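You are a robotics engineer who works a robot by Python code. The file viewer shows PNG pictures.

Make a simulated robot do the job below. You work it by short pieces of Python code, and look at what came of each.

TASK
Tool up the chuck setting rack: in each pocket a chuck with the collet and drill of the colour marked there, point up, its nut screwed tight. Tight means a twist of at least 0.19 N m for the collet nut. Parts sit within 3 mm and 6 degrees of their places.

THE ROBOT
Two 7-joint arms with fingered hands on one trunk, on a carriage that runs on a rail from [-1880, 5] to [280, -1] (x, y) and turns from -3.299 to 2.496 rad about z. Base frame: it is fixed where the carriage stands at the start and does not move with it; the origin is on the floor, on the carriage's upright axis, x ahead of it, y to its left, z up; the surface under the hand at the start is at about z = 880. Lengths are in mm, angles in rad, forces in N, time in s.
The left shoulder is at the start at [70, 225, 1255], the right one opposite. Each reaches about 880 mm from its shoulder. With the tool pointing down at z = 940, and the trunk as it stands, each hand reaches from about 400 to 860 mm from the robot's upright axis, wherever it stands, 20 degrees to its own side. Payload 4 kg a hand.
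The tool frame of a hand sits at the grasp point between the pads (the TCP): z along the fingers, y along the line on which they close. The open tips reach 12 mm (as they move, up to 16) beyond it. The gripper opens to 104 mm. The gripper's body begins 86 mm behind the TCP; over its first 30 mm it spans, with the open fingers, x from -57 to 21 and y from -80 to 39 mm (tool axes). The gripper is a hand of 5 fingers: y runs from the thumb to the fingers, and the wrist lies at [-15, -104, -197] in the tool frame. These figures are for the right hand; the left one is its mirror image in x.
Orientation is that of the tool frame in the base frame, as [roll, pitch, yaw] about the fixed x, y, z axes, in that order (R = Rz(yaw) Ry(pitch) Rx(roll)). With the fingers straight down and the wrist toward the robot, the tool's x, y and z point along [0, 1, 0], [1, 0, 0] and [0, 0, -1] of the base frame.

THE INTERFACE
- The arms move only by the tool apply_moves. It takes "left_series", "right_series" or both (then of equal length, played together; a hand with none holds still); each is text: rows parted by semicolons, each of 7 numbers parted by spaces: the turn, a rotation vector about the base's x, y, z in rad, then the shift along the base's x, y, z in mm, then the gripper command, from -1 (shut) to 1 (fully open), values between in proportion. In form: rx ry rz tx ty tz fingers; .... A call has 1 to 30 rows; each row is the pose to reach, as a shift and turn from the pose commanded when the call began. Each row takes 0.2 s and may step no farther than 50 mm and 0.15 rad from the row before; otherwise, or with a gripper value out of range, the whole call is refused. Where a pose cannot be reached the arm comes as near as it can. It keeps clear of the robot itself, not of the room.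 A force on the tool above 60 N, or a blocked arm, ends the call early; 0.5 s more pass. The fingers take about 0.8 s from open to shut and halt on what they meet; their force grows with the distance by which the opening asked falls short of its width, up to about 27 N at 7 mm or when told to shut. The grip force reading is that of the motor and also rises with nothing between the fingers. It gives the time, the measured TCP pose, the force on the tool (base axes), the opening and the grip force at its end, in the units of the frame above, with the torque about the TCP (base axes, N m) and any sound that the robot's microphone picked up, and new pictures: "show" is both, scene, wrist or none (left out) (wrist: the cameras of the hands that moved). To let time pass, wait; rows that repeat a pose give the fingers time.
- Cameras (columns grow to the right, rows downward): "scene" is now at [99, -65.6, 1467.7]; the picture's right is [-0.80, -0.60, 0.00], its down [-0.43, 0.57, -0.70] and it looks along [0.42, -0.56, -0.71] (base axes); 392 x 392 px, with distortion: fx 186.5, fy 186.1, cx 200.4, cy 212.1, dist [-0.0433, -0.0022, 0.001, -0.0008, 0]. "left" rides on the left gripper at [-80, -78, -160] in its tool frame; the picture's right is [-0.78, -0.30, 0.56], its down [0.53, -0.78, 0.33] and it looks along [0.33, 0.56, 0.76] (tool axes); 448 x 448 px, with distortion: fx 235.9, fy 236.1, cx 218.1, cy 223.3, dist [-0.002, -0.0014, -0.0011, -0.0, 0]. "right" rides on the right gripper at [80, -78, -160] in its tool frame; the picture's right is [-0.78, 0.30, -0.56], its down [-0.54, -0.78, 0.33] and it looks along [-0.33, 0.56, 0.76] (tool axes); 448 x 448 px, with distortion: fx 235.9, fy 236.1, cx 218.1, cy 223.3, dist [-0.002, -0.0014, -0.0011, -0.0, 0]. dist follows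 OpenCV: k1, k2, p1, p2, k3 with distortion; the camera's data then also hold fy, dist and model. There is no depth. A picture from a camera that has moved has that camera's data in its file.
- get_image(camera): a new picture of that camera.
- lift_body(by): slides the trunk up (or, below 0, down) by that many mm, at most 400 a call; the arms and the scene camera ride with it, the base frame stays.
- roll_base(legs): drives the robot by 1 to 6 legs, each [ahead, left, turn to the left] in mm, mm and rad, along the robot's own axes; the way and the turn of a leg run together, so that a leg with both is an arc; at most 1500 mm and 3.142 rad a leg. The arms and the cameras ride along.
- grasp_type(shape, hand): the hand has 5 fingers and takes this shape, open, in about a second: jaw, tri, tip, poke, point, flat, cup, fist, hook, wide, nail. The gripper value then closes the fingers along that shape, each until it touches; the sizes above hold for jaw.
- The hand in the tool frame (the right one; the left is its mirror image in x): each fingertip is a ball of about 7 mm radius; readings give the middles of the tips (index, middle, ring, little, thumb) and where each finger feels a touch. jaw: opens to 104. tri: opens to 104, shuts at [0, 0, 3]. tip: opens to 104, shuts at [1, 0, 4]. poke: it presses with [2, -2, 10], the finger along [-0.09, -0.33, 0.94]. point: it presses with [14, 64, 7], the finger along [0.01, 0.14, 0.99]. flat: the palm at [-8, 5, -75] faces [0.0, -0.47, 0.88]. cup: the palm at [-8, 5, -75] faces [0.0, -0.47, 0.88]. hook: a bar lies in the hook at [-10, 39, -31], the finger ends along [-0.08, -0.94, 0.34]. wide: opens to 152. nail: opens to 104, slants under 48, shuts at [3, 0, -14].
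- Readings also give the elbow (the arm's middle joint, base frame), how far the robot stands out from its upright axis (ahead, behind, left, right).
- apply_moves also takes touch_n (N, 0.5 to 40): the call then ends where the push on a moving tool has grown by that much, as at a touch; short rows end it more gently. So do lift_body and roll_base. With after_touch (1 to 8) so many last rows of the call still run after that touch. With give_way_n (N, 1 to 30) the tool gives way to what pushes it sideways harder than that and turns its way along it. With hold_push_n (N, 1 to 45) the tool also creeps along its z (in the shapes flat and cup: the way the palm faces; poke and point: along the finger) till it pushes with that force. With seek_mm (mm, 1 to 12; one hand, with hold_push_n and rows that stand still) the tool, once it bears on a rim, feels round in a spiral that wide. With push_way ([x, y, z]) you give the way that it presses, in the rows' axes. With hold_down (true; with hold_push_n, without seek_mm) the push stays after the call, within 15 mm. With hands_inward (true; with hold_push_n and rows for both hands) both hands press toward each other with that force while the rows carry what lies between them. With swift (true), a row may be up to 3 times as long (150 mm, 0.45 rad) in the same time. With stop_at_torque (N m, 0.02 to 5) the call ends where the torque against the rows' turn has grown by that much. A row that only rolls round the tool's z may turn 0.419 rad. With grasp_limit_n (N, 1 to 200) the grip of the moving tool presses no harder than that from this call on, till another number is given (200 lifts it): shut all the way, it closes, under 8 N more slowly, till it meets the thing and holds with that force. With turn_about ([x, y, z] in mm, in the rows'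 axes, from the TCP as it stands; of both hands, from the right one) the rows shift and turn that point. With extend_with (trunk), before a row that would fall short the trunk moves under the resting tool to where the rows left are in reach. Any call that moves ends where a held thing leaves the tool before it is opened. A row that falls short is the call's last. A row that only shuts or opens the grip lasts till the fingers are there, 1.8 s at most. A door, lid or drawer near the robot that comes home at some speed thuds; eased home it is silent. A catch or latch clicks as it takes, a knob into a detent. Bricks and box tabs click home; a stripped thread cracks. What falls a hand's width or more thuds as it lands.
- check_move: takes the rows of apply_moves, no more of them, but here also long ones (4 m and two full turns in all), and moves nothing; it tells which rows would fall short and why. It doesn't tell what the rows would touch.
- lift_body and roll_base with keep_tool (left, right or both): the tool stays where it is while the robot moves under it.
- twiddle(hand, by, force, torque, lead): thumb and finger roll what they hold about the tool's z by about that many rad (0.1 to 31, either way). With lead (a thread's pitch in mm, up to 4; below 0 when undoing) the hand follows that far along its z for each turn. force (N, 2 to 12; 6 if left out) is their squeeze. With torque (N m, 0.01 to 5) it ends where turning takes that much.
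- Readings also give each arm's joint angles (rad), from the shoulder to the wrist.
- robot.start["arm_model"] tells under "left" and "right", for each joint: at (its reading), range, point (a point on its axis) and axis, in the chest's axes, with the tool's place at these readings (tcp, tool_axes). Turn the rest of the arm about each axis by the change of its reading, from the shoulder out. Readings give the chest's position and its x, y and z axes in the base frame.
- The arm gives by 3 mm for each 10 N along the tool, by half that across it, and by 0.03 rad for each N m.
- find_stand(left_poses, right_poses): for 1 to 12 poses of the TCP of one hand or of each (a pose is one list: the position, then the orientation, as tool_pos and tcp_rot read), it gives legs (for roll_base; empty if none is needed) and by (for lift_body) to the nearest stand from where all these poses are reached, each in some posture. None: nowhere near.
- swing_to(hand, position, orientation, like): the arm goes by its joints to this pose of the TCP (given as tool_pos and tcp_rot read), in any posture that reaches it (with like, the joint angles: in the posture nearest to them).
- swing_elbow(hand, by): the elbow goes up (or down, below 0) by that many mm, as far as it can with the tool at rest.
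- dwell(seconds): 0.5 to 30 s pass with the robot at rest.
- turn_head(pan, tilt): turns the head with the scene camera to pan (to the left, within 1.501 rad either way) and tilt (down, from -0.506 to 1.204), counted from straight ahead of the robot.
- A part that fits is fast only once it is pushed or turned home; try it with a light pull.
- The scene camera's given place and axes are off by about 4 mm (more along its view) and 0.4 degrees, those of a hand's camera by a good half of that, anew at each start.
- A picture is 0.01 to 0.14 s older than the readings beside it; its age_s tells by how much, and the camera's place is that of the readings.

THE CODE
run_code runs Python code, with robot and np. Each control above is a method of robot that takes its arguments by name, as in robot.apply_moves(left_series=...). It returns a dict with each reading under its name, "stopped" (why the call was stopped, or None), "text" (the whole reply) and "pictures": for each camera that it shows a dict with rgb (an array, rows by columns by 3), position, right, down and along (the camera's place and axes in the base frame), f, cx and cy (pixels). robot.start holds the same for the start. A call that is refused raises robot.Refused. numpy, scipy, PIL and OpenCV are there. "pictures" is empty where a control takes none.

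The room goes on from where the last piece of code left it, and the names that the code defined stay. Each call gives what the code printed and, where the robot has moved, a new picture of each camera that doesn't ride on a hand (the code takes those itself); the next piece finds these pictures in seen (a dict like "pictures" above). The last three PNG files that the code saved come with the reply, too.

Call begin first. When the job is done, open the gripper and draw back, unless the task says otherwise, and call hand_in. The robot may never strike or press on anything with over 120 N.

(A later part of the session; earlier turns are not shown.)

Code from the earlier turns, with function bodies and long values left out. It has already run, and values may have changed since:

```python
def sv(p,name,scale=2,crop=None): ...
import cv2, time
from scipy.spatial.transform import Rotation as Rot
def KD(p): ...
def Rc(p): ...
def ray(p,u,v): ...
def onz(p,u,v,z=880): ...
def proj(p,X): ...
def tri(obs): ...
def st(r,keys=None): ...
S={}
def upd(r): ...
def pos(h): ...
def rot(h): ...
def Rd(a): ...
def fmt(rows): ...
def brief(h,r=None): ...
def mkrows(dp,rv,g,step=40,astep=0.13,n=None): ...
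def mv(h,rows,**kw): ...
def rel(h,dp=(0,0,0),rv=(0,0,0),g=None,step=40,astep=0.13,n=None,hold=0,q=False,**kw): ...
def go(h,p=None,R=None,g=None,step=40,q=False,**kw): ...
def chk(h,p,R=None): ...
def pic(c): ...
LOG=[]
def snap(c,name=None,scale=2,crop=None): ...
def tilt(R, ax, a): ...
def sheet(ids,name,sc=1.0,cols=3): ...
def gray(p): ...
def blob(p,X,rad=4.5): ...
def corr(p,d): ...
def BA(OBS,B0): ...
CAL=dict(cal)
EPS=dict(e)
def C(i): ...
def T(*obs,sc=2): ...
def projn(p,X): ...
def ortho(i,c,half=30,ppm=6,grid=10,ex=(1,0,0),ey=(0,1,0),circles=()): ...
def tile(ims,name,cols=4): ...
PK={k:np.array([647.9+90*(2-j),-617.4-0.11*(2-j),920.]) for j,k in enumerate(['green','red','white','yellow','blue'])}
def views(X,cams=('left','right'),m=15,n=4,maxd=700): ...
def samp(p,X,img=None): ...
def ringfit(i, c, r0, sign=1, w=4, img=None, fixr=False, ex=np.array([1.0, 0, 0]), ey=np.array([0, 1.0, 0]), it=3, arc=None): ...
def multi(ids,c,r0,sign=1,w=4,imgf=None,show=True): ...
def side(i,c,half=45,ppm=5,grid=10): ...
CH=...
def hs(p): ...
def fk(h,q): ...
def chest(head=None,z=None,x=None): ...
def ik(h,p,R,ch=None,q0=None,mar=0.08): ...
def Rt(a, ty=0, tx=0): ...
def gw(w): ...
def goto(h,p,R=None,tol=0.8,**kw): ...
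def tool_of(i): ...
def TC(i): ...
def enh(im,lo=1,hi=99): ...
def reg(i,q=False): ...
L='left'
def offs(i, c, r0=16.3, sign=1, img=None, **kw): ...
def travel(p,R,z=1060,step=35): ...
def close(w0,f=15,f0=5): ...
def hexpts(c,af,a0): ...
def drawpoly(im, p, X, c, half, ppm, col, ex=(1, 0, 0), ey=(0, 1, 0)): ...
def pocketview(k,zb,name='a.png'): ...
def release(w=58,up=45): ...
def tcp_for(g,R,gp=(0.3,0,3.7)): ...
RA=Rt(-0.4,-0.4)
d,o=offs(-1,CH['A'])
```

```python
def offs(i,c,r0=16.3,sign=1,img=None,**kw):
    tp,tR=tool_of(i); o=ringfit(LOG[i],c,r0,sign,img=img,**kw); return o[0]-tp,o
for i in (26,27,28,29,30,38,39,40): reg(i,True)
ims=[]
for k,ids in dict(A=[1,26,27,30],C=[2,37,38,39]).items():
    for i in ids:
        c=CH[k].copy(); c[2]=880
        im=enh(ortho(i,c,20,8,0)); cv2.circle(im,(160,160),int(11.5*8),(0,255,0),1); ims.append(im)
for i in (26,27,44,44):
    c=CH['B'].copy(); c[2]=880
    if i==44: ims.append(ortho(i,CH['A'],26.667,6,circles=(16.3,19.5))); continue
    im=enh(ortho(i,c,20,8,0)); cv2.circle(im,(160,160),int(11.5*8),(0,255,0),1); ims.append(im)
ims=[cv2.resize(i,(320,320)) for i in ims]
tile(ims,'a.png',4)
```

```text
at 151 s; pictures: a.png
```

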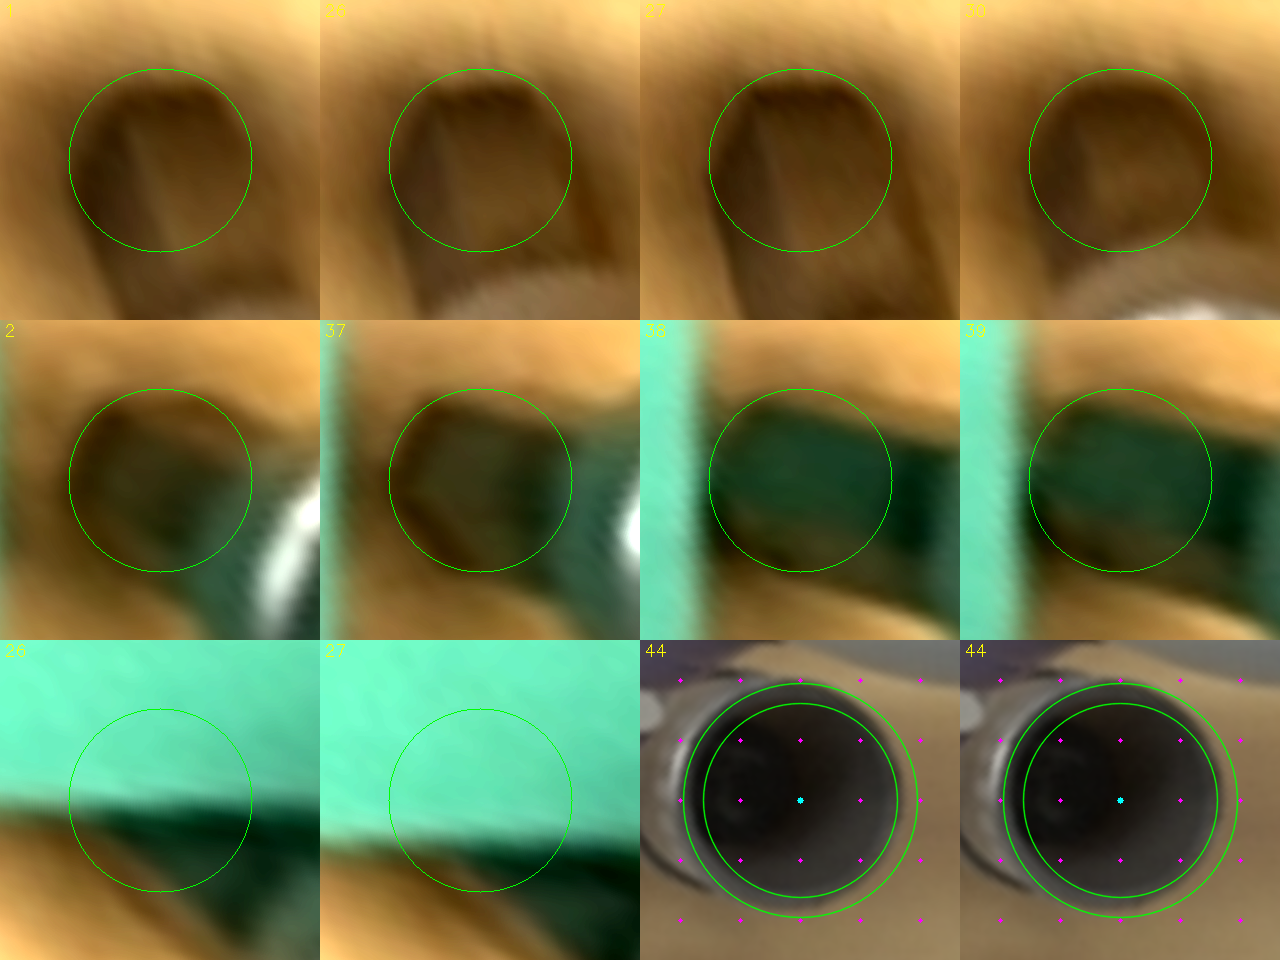

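```python
d,o=offs(-1,CH['A']); e_=d-RA.apply([0.3,0,3.7]); print(e_,o)
rel(L,[e_[0],e_[1],-20],q=True,step=10,touch_n=3)
snap(L,'a.png')
r=rel(L,[0,0,e_[2]+20-15.5],touch_n=3,step=10); assert r['stopped'] is None
snap(L,'b.png'); print(tool_of(-1)[0]+RA.apply([0.3,0,3.7]))
tile([ortho(i,CH['A'],26,8,circles=(16.3,19.5)) for i in (-2,-1)],'c.png',2)
```

```text
[ -1.55   0.92 -30.99] (array([ 832.07, -821.22,  952.  ]), 18.81, 0.14, 62)
pic 45 left [ 756.  -801.5 1144.4]
[left] t=153.7 pos=[833.1, -820.4, 941.6] rot=[-3.141, 0.4, 1.173] F=[0.7, -0.2, 0.5] T=[0.0, 0.0, 0.03] w=67.4 gf=0.1 stop=None {}
pic 46 left [ 757.4 -803.8 1118.4]
[ 832.92 -822.47  936.68]
at 154 s; pictures: scene, a.png, b.png, c.png
```

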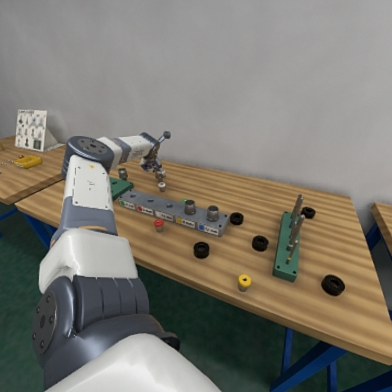

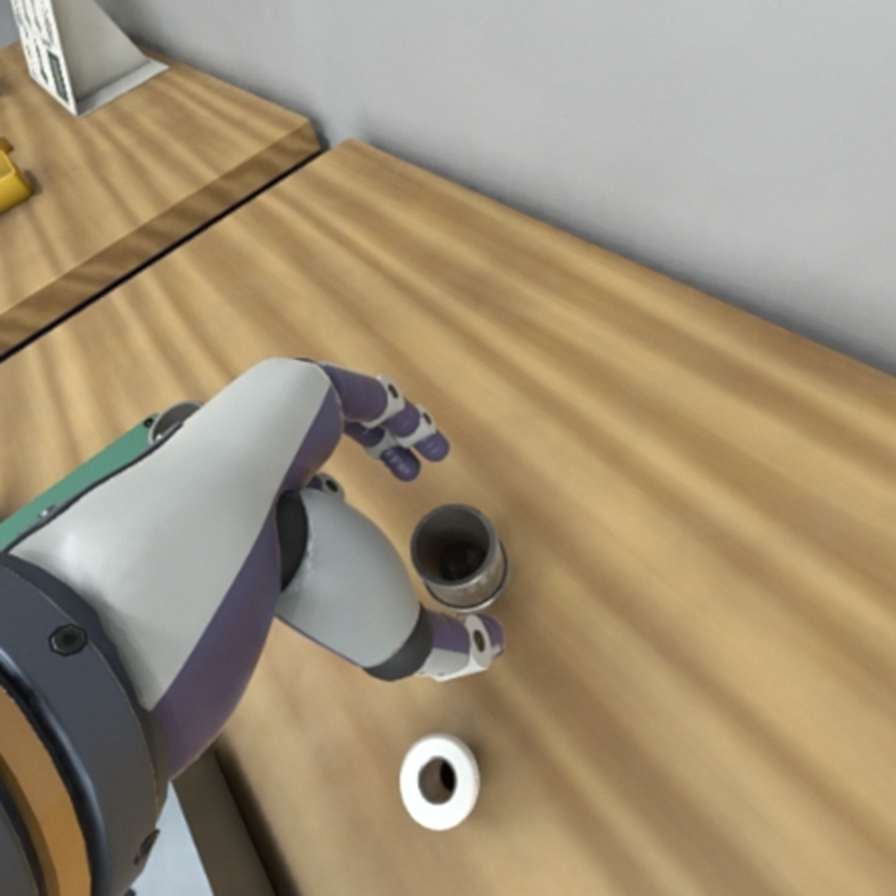

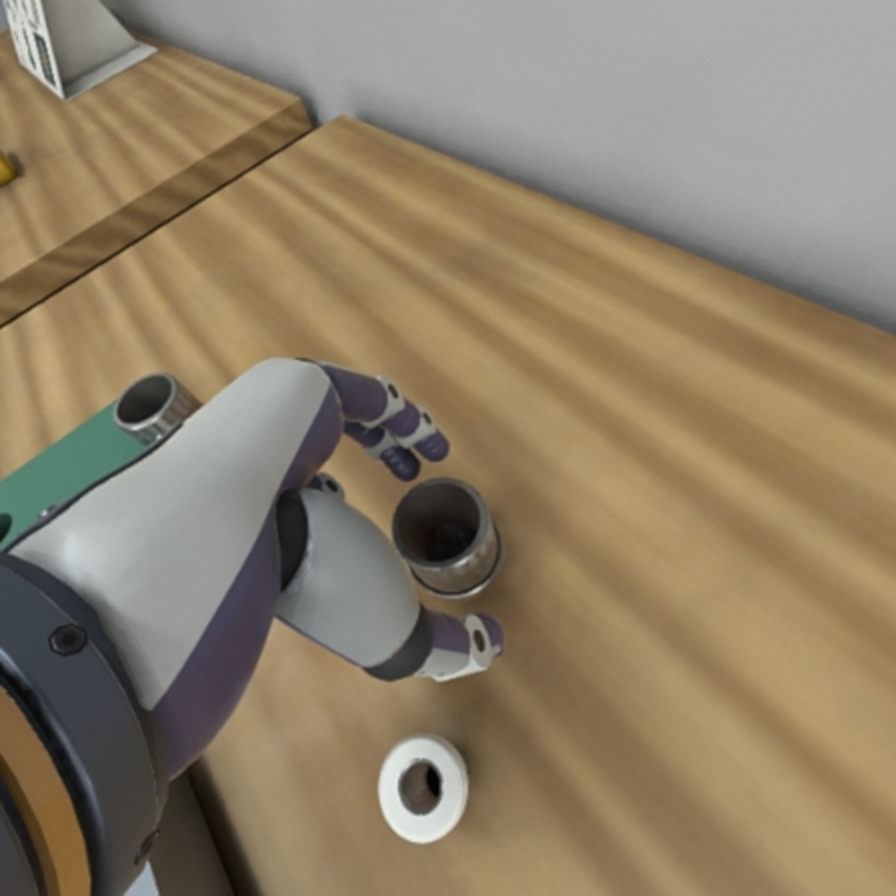

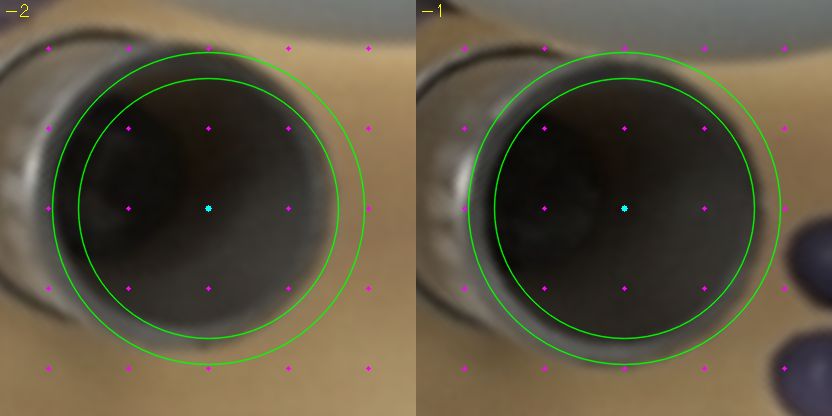

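```python
RA_=rot(L)
close(48,18)
snap(L)
rel(L,[0,0,20],step=7,q=True); rel(L,[0,0,25],step=15,hold=3); print(S['left_mean force'])
snap(L)
def crops(ids,name,box=(170,215,290,335),sc=3.5):
    ims=[cv2.resize(np.asarray(LOG[i]['rgb']).astype(np.uint8)[box[1]:box[3],box[0]:box[2]],None,fx=sc,fy=sc,interpolation=cv2.INTER_CUBIC) for i in ids]
    tile(ims,name,min(3,len(ims)))
crops([-3,-2,-1],'a.png')
```

```text
[left] t=156.9 pos=[833.0, -820.6, 941.7] rot=[3.141, 0.4, 1.173] F=[0.6, -1.1, 0.2] T=[-0.02, -0.01, 0.0] w=34.8 gf=4.9 stop=None {'left_touch': [[-7.0, 18.5, 3.5], [8.4, 19.0, 4.2], None, None, [1.5, -18.5, 1.7]]}
[left] t=157.8 pos=[833.0, -820.6, 941.5] rot=[-3.141, 0.4, 1.173] F=[-0.8, -0.2, 0.2] T=[0.02, 0.02, -0.06] w=32.7 gf=18.0 stop=None {'left_touch': [[-9.0, 19.0, 2.6], [7.6, 19.1, 4.8], None, None, [0.0, -18.4, 2.3]]}
[[-9.7, 23.4, 4.4], [9.1, 23.8, 3.3], [25.6, -4.1, -64.8], [36.5, -5.4, -69.9], [-1.0, -23.1, 2.8]]
pic 47 left [ 757.3 -804.  1118.2]
[left] t=160.4 pos=[833.3, -820.1, 986.1] rot=[-3.141, 0.395, 1.173] F=[0.1, -0.6, -3.6] T=[0.03, -0.01, 0.0] w=32.0 gf=18.3 stop=None {'left_touch': [[-6.8, 18.7, 3.3], [8.4, 19.3, 4.0], None, None, [0.9, -17.7, 1.9]]}
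[0.11, 0.04, -4.0]
pic 48 left [ 756.5 -802.7 1163.2]
at 160 s; pictures: scene, a.png
```

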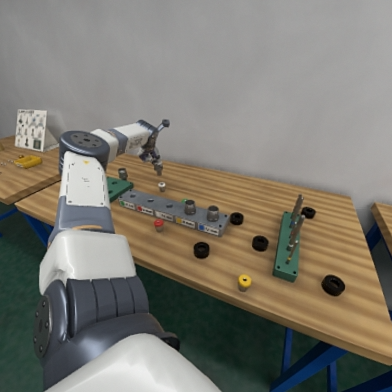

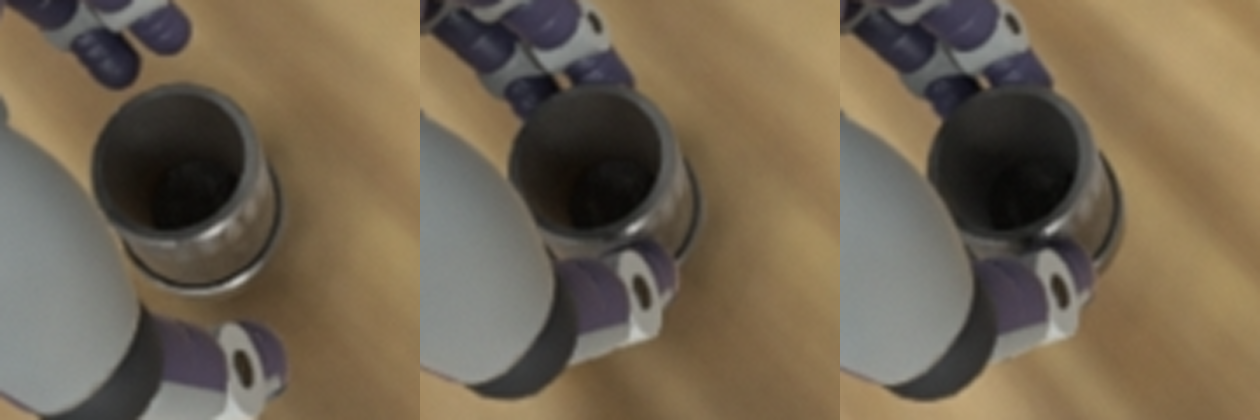

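```python
def TW(i,ref):
    # picture i, given the camera pose of picture ref (to see in-hand changes in the world frame of ref)
    p=dict(LOG[i]); 
    for k in ('position','right','down','along'): p[k]=LOG[ref][k]
    return p
rel(L,[0,0,55],step=20,q=True)
RW=Rot.from_rotvec([0,0,-0.524-0.02])*RA
travel(tcp_for(PK['white']+[0,0,56.7+6],RW),RW,1040)
snap(L,'b.png'); reg(-1)
c=np.array([832.3,-822.2,952]); 
ims=[ortho(TW(i,46),c,26,8,circles=(16.3,19.3)) for i in (46,47,-1)]+[ortho(TW(i,46),c+[0,0,-34],26,8,circles=(19.5,21.5)) for i in (46,47,-1)]
tile(ims,'a.png',3)
```

```text
[left] t=165.1 pos=[647.5, -616.6, 985.4] rot=[-3.14, 0.405, 0.627] F=[0.3, 0.3, -4.8] T=[0.01, -0.03, -0.01] w=32.1 gf=18.1 stop=None {'left_touch': [[-6.6, 19.0, 3.4], [7.9, 20.1, 4.2], None, None, [0.7, -17.9, 2.0]]}
elbow [763.8, -185.3, 1237.9] [0.852, 2.171, -1.049, 2.035, 1.318, -0.728, 1.473]
pic 49 left [ 594.2 -560.6 1163.2]
reg 49 ['p1', 'p2'] [-0.11 -0.8   0.3 ] 0.66
at 165 s; pictures: scene, b.png, a.png
```

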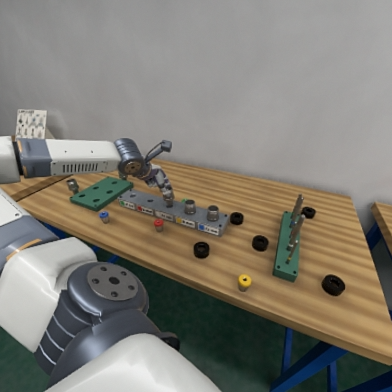

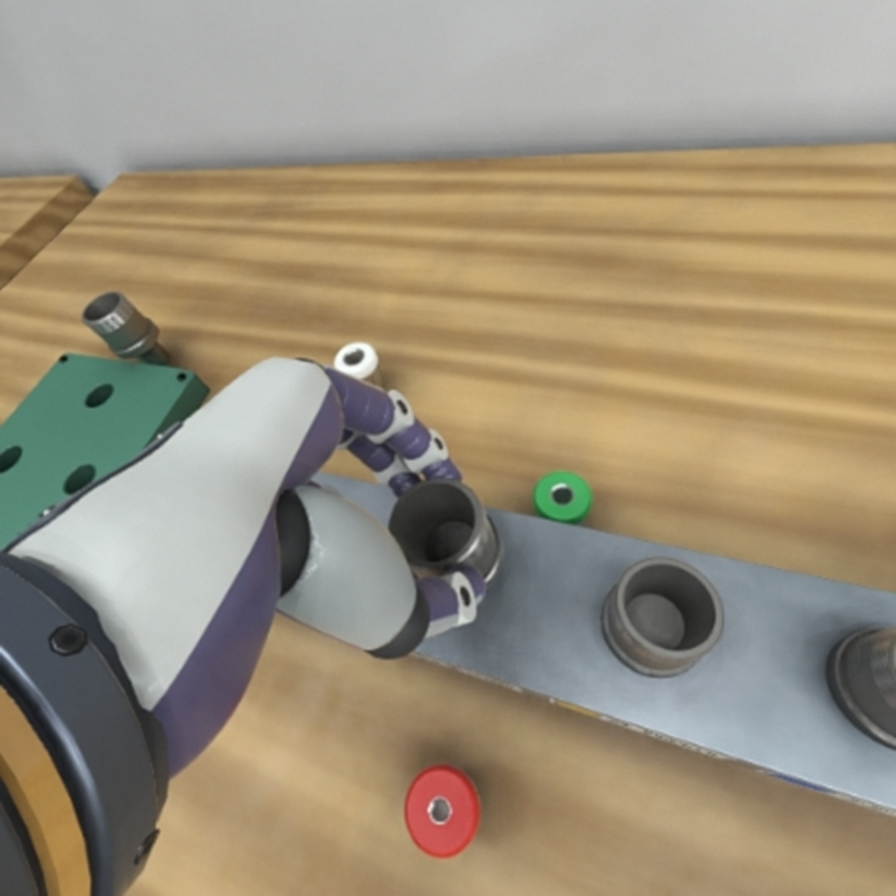

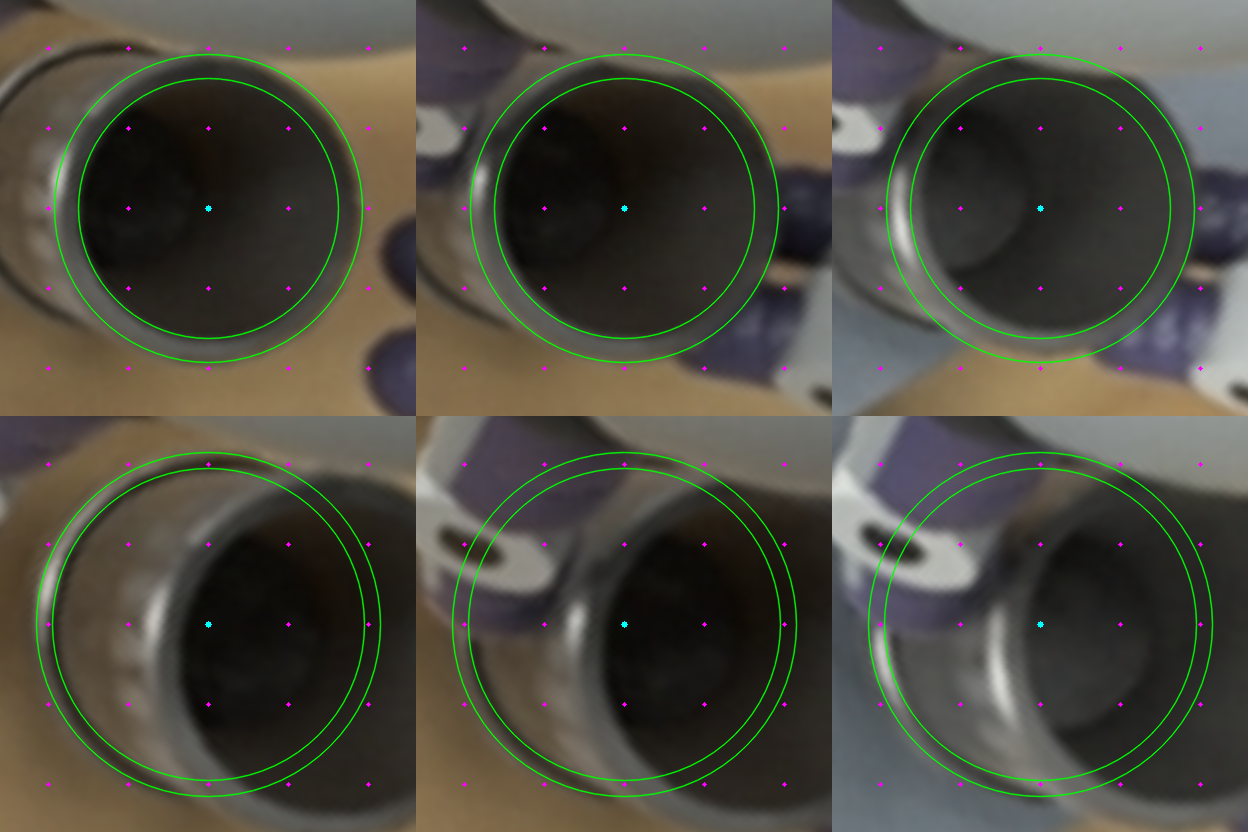

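```python
def carry(X,i_from,i_to):
    a=C(i_from); b=C(i_to)
    return np.array(b['position'])+Rc(b)@(Rc(a).T@(np.array(X)-a['position']))
SEAT={k:PK[k]+[-0.6,0.6,42] for k in PK}
o=ringfit(-1,SEAT['yellow'],16.3); print(o, o[0]-SEAT['yellow'])
bot=carry([832.0,-822.7,880],46,-1); top=carry([832.6,-821.0,952],46,-1); print(bot,top)
e_=(SEAT['white']+(o[0]-SEAT['yellow']))-bot; print(e_)
rel(L,[e_[0],e_[1],0],q=True)
r=rel(L,[0,0,-39],step=3,touch_n=6)
r=upd(robot.dwell(seconds=0.6)); print(S['left_mean force'],S['left_tool_pos'])
snap(L,'a.png')
```

```text
(array([ 558.65, -616.81,  962.  ]), 16.44, 0.01, 72) [ 1.35 -0.12  0.  ]
[ 646.69 -617.87  925.17] [ 648.46 -616.28  997.15]
[ 1.96  0.95 36.83]
[left] t=168.9 pos=[648.1, -615.5, 952.3] rot=[3.134, 0.407, 0.622] F=[-2.3, -0.9, -2.8] T=[0.05, 0.03, -0.04] w=31.5 gf=18.0 stop=stopped in row 13 (left hand): the force on the tool changed by as much as was asked; the commanded pose now lies on the row's line, as far along as the tool got {'left_touch': [[-7.0, 17.9, 3.2], [7.9, 19.2, 2.3], None, None, [0.8, -19.9, 2.4]]}
[-2.76, -0.14, -1.62] [648.1, -615.5, 952.2]
pic 50 left [ 594.3 -559.1 1128.6]
at 170 s; pictures: scene, a.png
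```

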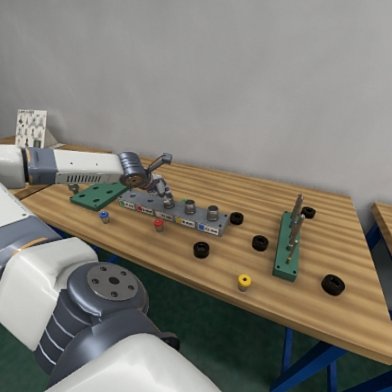

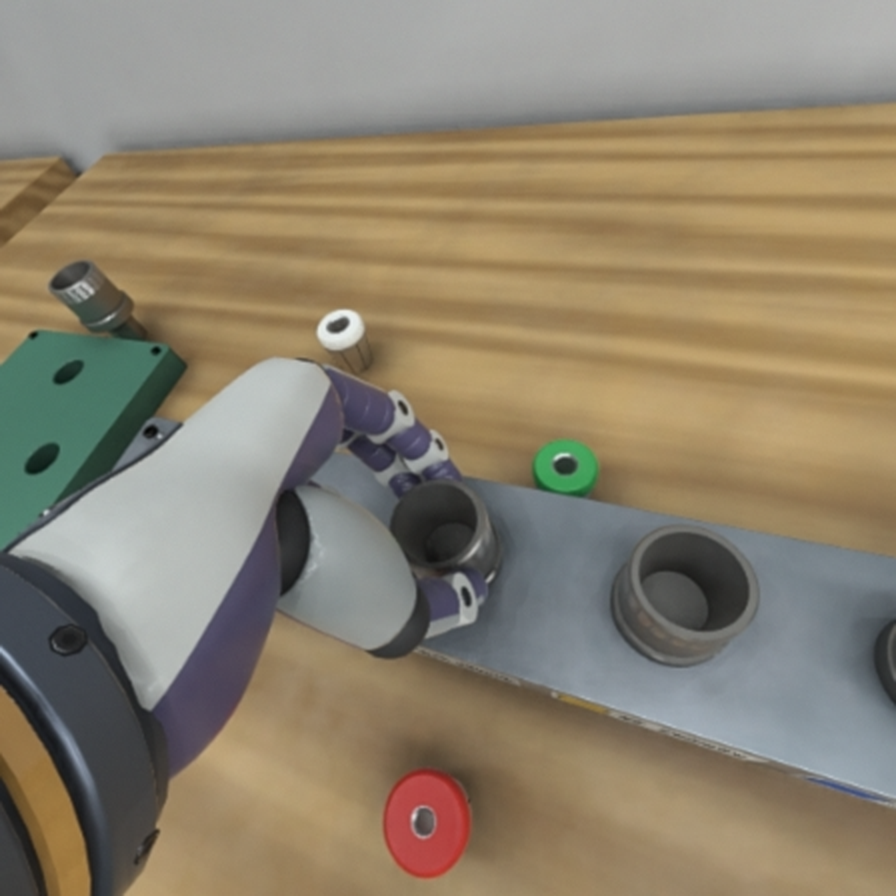

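```python
r=rel(L,[0,0,-1.5],n=1,hold=2); 
release()
snap(L); reg(-1); print(ringfit(-1,SEAT['white'],16.3),ringfit(-1,SEAT['yellow'],16.3))
R1=Rt(0.3,-0.3)
travel([900,-690,985],R1,1030)
snap(L,'b.png'); reg(-1)
def hexview(ids,c,name='a.png',a0=None):
    c=np.array(c,float); c[2]=880; ims=[]
    for i in ids:
        im=enh(ortho(i,c,20,10,0)); cv2.circle(im,(200,200),int(11.5*10),(0,255,0),1)
        if a0 is not None: drawpoly(im,C(i),hexpts(c,20,a0),c,20,10,(255,0,255))
        ims.append(im)
    tile(ims,name,min(3,len(ims)))
reg(50)
hexview([49,50,-1],CH['B'])
```

```text
[left] t=170.2 pos=[648.1, -615.5, 952.2] rot=[3.134, 0.407, 0.622] F=[-1.2, -1.6, -0.1] T=[0.01, -0.02, -0.03] w=31.5 gf=17.4 stop=None {'left_touch': [[-6.7, 18.3, 2.9], [6.9, 18.7, 3.1], None, None, [0.7, -19.6, 3.1]]}
[left] t=173.3 pos=[650.1, -616.1, 993.8] rot=[3.136, 0.405, 0.625] F=[0.2, -1.0, 0.7] T=[-0.02, -0.03, 0.01] w=56.7 gf=0.0 stop=None {}
pic 51 left [ 594.2 -560.4 1172.8]
reg 51 ['p1', 'p2'] [ 0.08 -0.13 -0.12] 0.64
(array([ 649.16, -616.14,  962.  ]), 17.72, 0.28, 49) (array([ 558.15, -617.06,  962.  ]), 16.41, 0.02, 72)
[left] t=177.8 pos=[900.1, -688.5, 983.7] rot=[3.139, 0.303, 1.875] F=[0.2, 0.2, 0.0] T=[-0.01, 0.01, -0.01] w=56.7 gf=0.1 stop=None {}
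elbow [736.6, -330.8, 1177.6] [0.047, 1.772, -0.215, 1.063, 1.124, -1.443, 1.97]
pic 52 left [ 834.  -741.3 1159.5]
reg 52 ['p1', 'p2', 'r2'] [1.29 0.28 0.41] 1.34
reg 50 ['p1', 'p2', 'r1'] [ 0.17 -0.52  0.38] 0.5
at 178 s; pictures: scene, b.png, a.png
```

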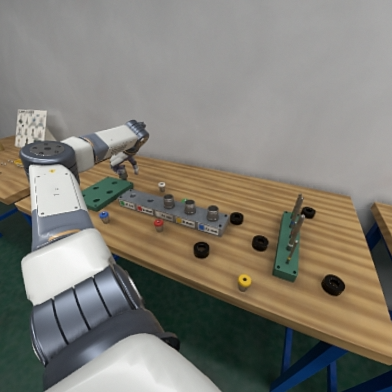

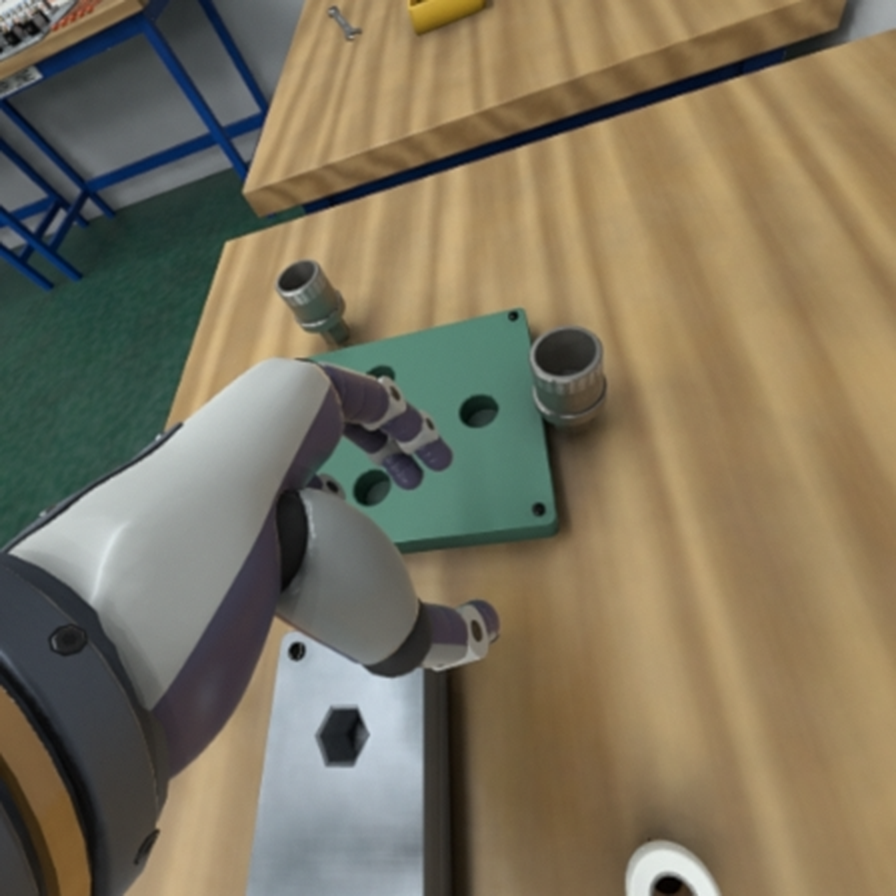

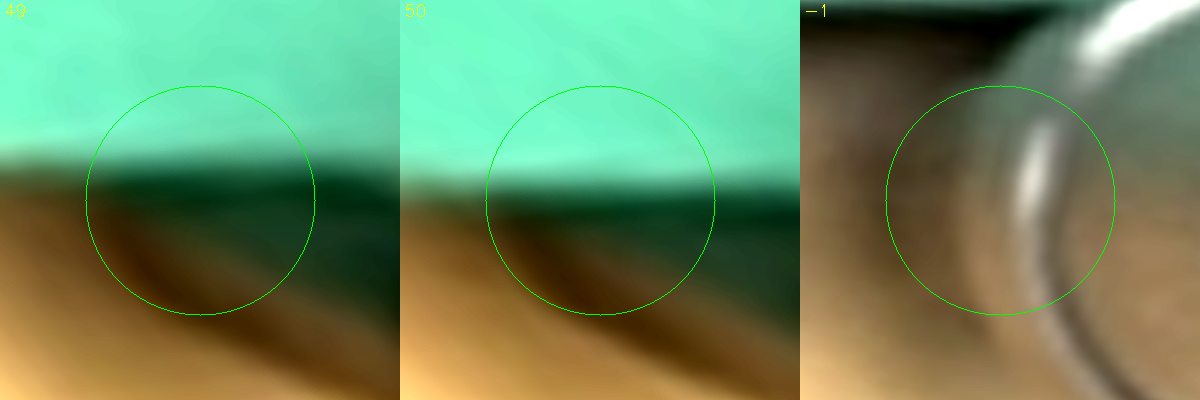

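```python
R1=Rt(-0.3,0.3)
travel([865,-715,965],R1,985)
snap(L,'b.png'); reg(-1)
R1=Rt(-0.5,0.3)
travel([830,-715,965],R1,965)
snap(L); reg(-1)
hexview([-2,-1,47],CH['B'])
tile([enh(side(i,[1008,-752.5,895],25,8,0)) for i in (-2,-1,50)],'c.png',3)
```

```text
[left] t=180.5 pos=[865.7, -714.0, 966.1] rot=[-3.141, -0.299, 1.272] F=[0.6, 0.7, 0.7] T=[0.02, 0.0, 0.01] w=56.7 gf=0.1 stop=None {}
elbow [660.7, -418.8, 1191.6] [-0.89, 2.012, 0.284, 0.651, 1.55, -1.353, 1.063]
pic 53 left [ 753.  -810.7 1093.5]
reg 53 ['p1', 'p3', 'r2'] [ 0.87 -0.01  0.73] 0.96
[left] t=181.9 pos=[831.3, -715.8, 964.3] rot=[-3.135, -0.296, 1.065] F=[-0.1, 1.0, 0.0] T=[-0.02, -0.01, 0.02] w=56.7 gf=0.1 stop=None {}
elbow [690.9, -387.2, 1206.4] [-0.609, 1.939, 0.188, 0.958, 1.375, -1.328, 1.079]
pic 54 left [ 702.7 -787.6 1092.7]
reg 54 ['p3', 'r2'] [ 0.63 -0.15  0.56] 0.87
at 182 s; pictures: scene, b.png, a.png, c.png
```

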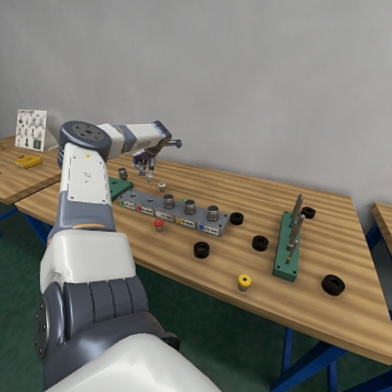

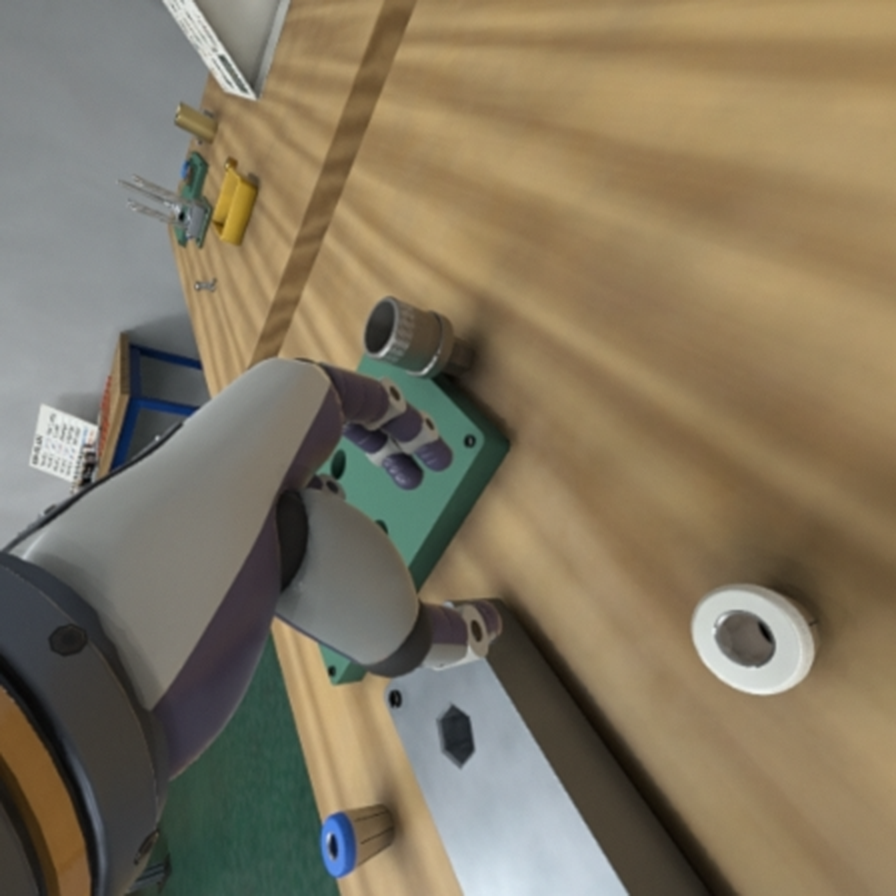

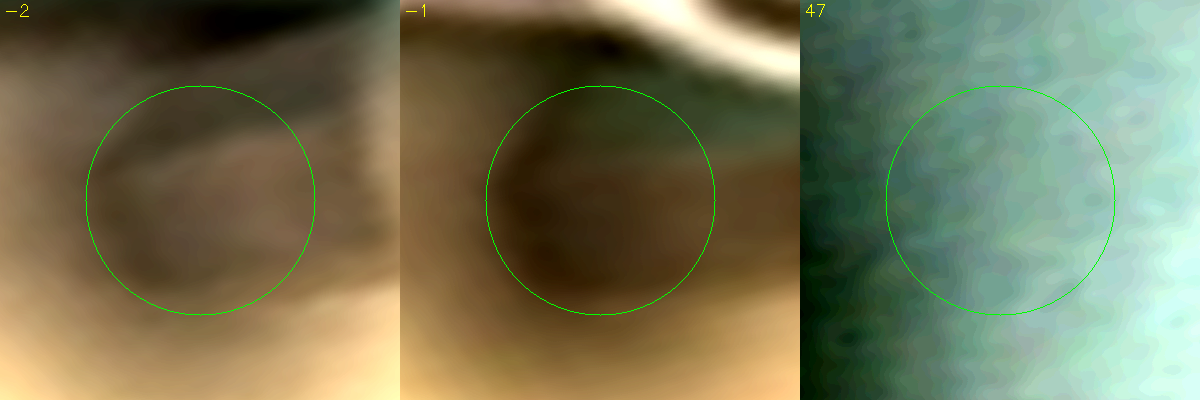

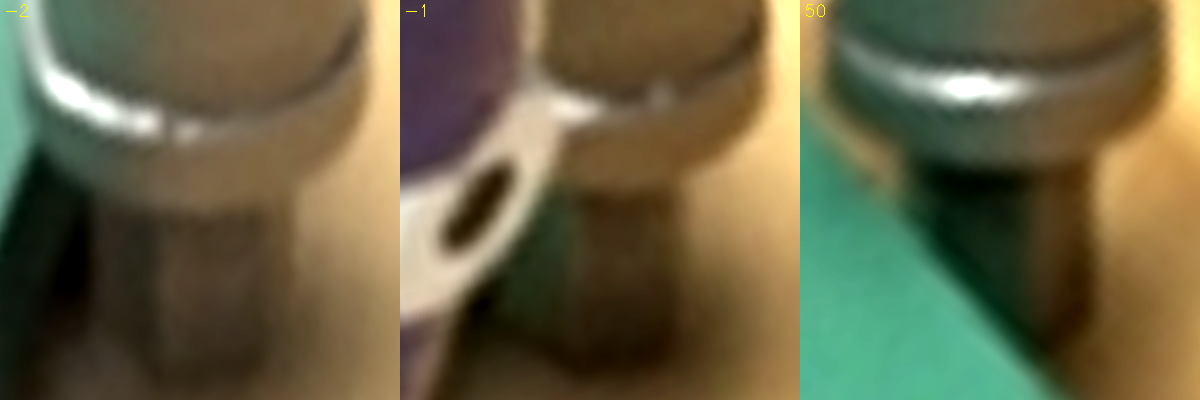

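```python
tile([enh(side(i,[1139.5,-565.6,895],25,8,0)) for i in (2,37,38,39,52,40)],'c.png',3)
for i in (2,37,38,39,52,40):
    d=C(i)['position']-CH['C']; print(i,np.degrees(np.arctan2(d[1],d[0]))%360)
rel(L,[0,0,50],step=25,g=gw(68),q=True)
RB=Rt(0.05,-0.72)
travel(tcp_for(CH['B']+[0,0,32],RB),RB,1000)
snap(L,'a.png'); reg(-1); print(ringfit(-1,CH['B'],16.3)); 
tile([ortho(-1,CH['B'],26,8,circles=(16.3,19.3))],'b.png',1)
```

```text
2 152.53085382002152
37 164.60697346004332
38 164.51447867656097
39 164.52254224642164
52 209.92387087985304
40 171.42790904820114
[left] t=186.1 pos=[1007.4, -751.0, 986.9] rot=[3.14, 0.727, 1.621] F=[-0.1, 0.6, 0.3] T=[0.02, 0.02, -0.01] w=66.4 gf=0.1 stop=None {}
elbow [748.1, -328.6, 1133.2] [0.342, 1.642, -0.473, 0.703, 1.147, -0.747, 1.709]
pic 55 left [ 927.7 -709.  1159.6]
reg 55 ['p1', 'p2'] [1.01 0.02 0.39] 1.05
(array([1007.43, -752.18,  952.  ]), 16.44, 0.1, 54)
at 186 s; pictures: scene, c.png, a.png, b.png
```

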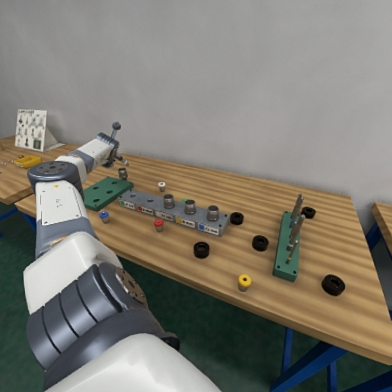

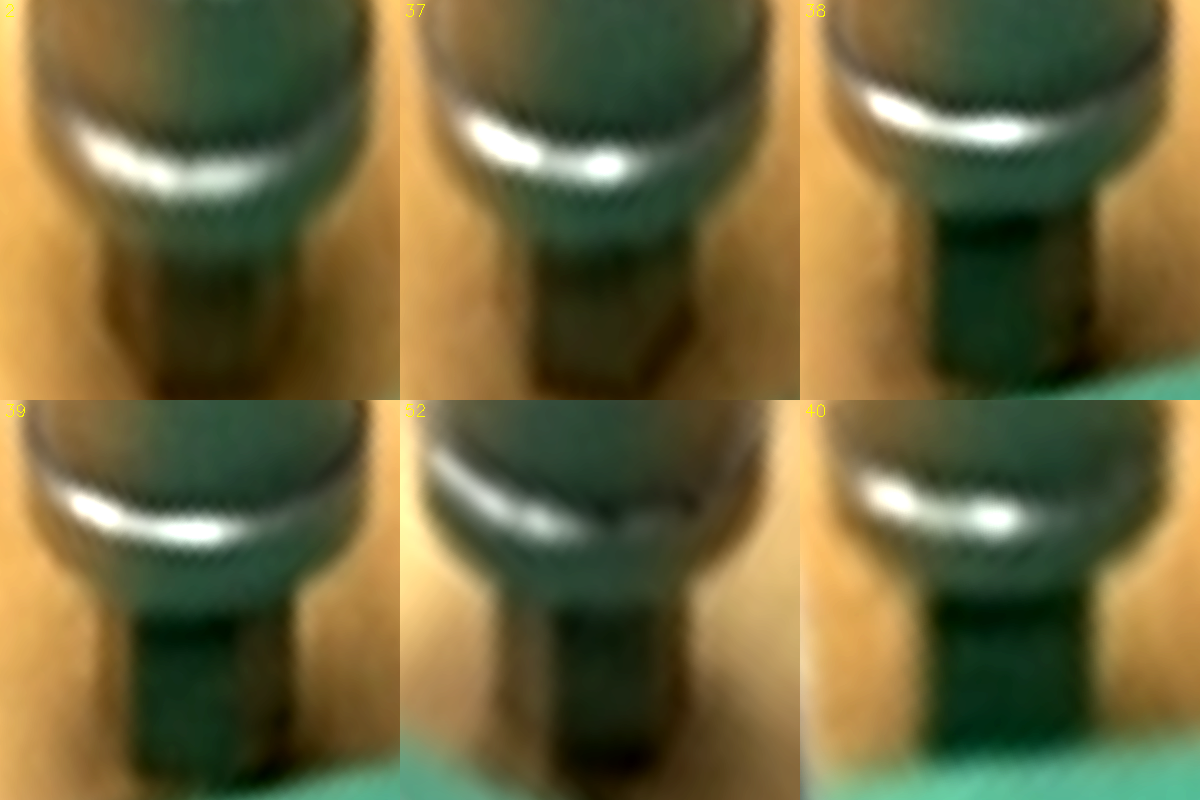

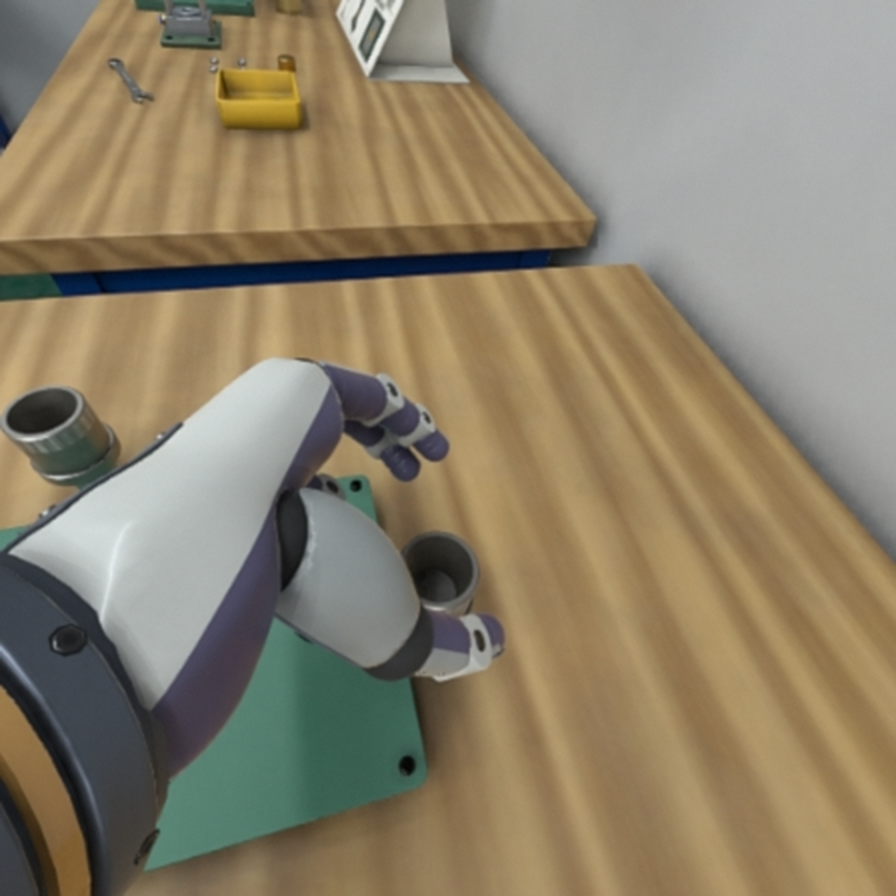

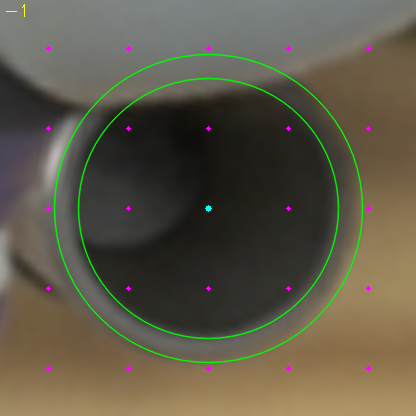

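```python
tp=tool_of(-1)[0]+ (C(-1)['position']-corr(LOG[-1],CAL[L])['position'])
d,o=offs(-1,CH['B']); e_=d-RB.apply([0.3,0,3.7]); print(e_,o)
r=rel(L,[e_[0],e_[1],e_[2]-15.5],step=10,touch_n=3); assert r['stopped'] is None
snap(L); iB=len(LOG)-1; reg(-1); print(ringfit(-1,CH['B'],16.3),offs(-1,CH['B'])[0]-RB.apply([0.3,0,3.7]))
tile([ortho(-1,CH['B'],26,8,circles=(16.3,19.3))],'b.png',1); sv(LOG[-1],'a.png')
```

```text
[ -1.31  -0.04 -31.73] (array([1005.83, -751.89,  952.  ]), 16.4, 0.1, 54)
[left] t=188.6 pos=[1006.4, -750.8, 939.7] rot=[3.14, 0.725, 1.62] F=[0.0, 0.5, -0.9] T=[0.0, 0.0, -0.03] w=66.4 gf=0.1 stop=None {}
pic 56 left [ 925.  -710.2 1111.2]
reg 56 ['p1'] [2.35 0.45 0.12] 0.54
(array([1006.74, -751.6 ,  952.  ]), 16.3, 0.09, 72) [-0.38  1.06 16.82]
at 189 s; pictures: scene, b.png, a.png
```

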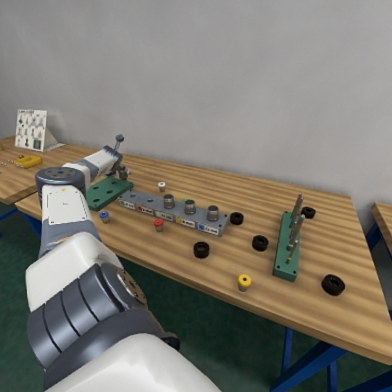

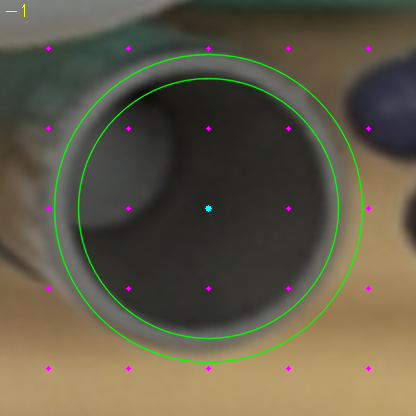

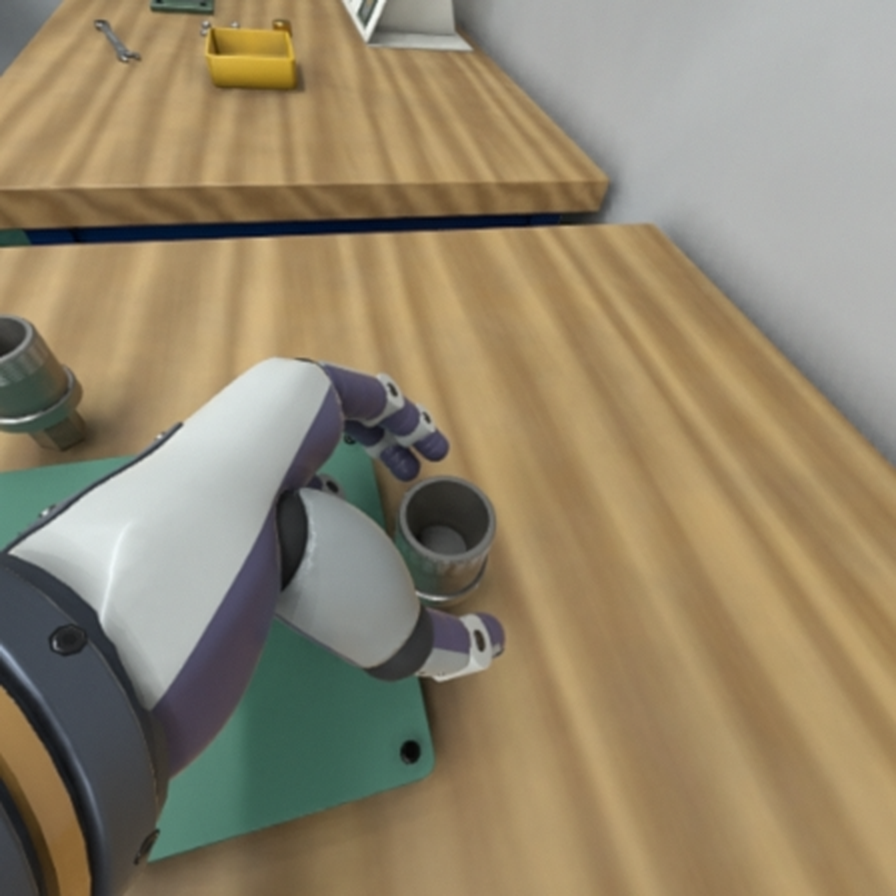

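```python
cB=ringfit(iB,CH['B'],16.3)[0]
rel(L,[0,0.6,0.5],q=True)
close(48,18)
snap(L)
rel(L,[0,0,20],step=7,q=True); rel(L,[0,0,25],step=15,hold=3); print(S['left_mean force'])
snap(L)
crops([-3,-2,-1],'a.png')
def inhand(ref,c,ids,name='b.png'):
    EPS_=EPS.get(ref,np.zeros(6))
    ims=[]
    for dz,cir in ((0,(16.3,19.3)),(-34,(19.5,21.5))):
        for i in ids:
            p=corr(TW(i,ref),EPS_)
            ims.append(ortho(p,c+[0,0,dz],26,8,circles=cir))
            if dz==0: print(i,ringfit(p,c,16.3,w=2.5)[0]-c)
    tile(ims,name,len(ids))
inhand(iB,cB,[iB,-2,-1])
```

```text
[left] t=192.0 pos=[1006.7, -749.6, 940.1] rot=[3.141, 0.726, 1.621] F=[1.4, 0.3, 0.6] T=[0.01, -0.04, 0.02] w=32.5 gf=4.8 stop=None {'left_touch': [[-6.6, 18.0, 3.0], [7.2, 17.7, 5.1], None, None, [-0.2, -19.1, 2.9]]}
[left] t=192.9 pos=[1006.5, -749.8, 939.9] rot=[3.141, 0.723, 1.621] F=[1.0, -0.7, -0.1] T=[0.05, -0.03, 0.01] w=31.5 gf=18.0 stop=None {'left_touch': [[-7.8, 18.1, 3.0], [9.3, 19.1, 4.2], None, None, [-0.1, -18.4, 2.0]]}
[[-9.5, 22.6, 3.6], [8.9, 22.9, 3.6], [25.2, -6.2, -65.1], [36.9, -5.3, -70.0], [-0.3, -24.4, 3.2]]
pic 57 left [ 924.2 -710.  1111.6]
[left] t=195.2 pos=[1007.0, -750.4, 985.1] rot=[-3.14, 0.723, 1.622] F=[-0.4, 0.3, -3.6] T=[0.04, -0.02, 0.05] w=31.0 gf=17.4 stop=None {'left_touch': [[-6.7, 17.9, 3.0], [9.2, 19.5, 4.5], None, None, [1.0, -19.0, 2.5]]}
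[-0.16, 0.18, -4.29]
pic 58 left [ 926.6 -709.9 1157.5]
56 [-0.01  0.    0.  ]
-2 [-1.02 -0.39  0.  ]
-1 [-1.48  0.29  0.  ]
at 195 s; pictures: scene, a.png, b.png
```

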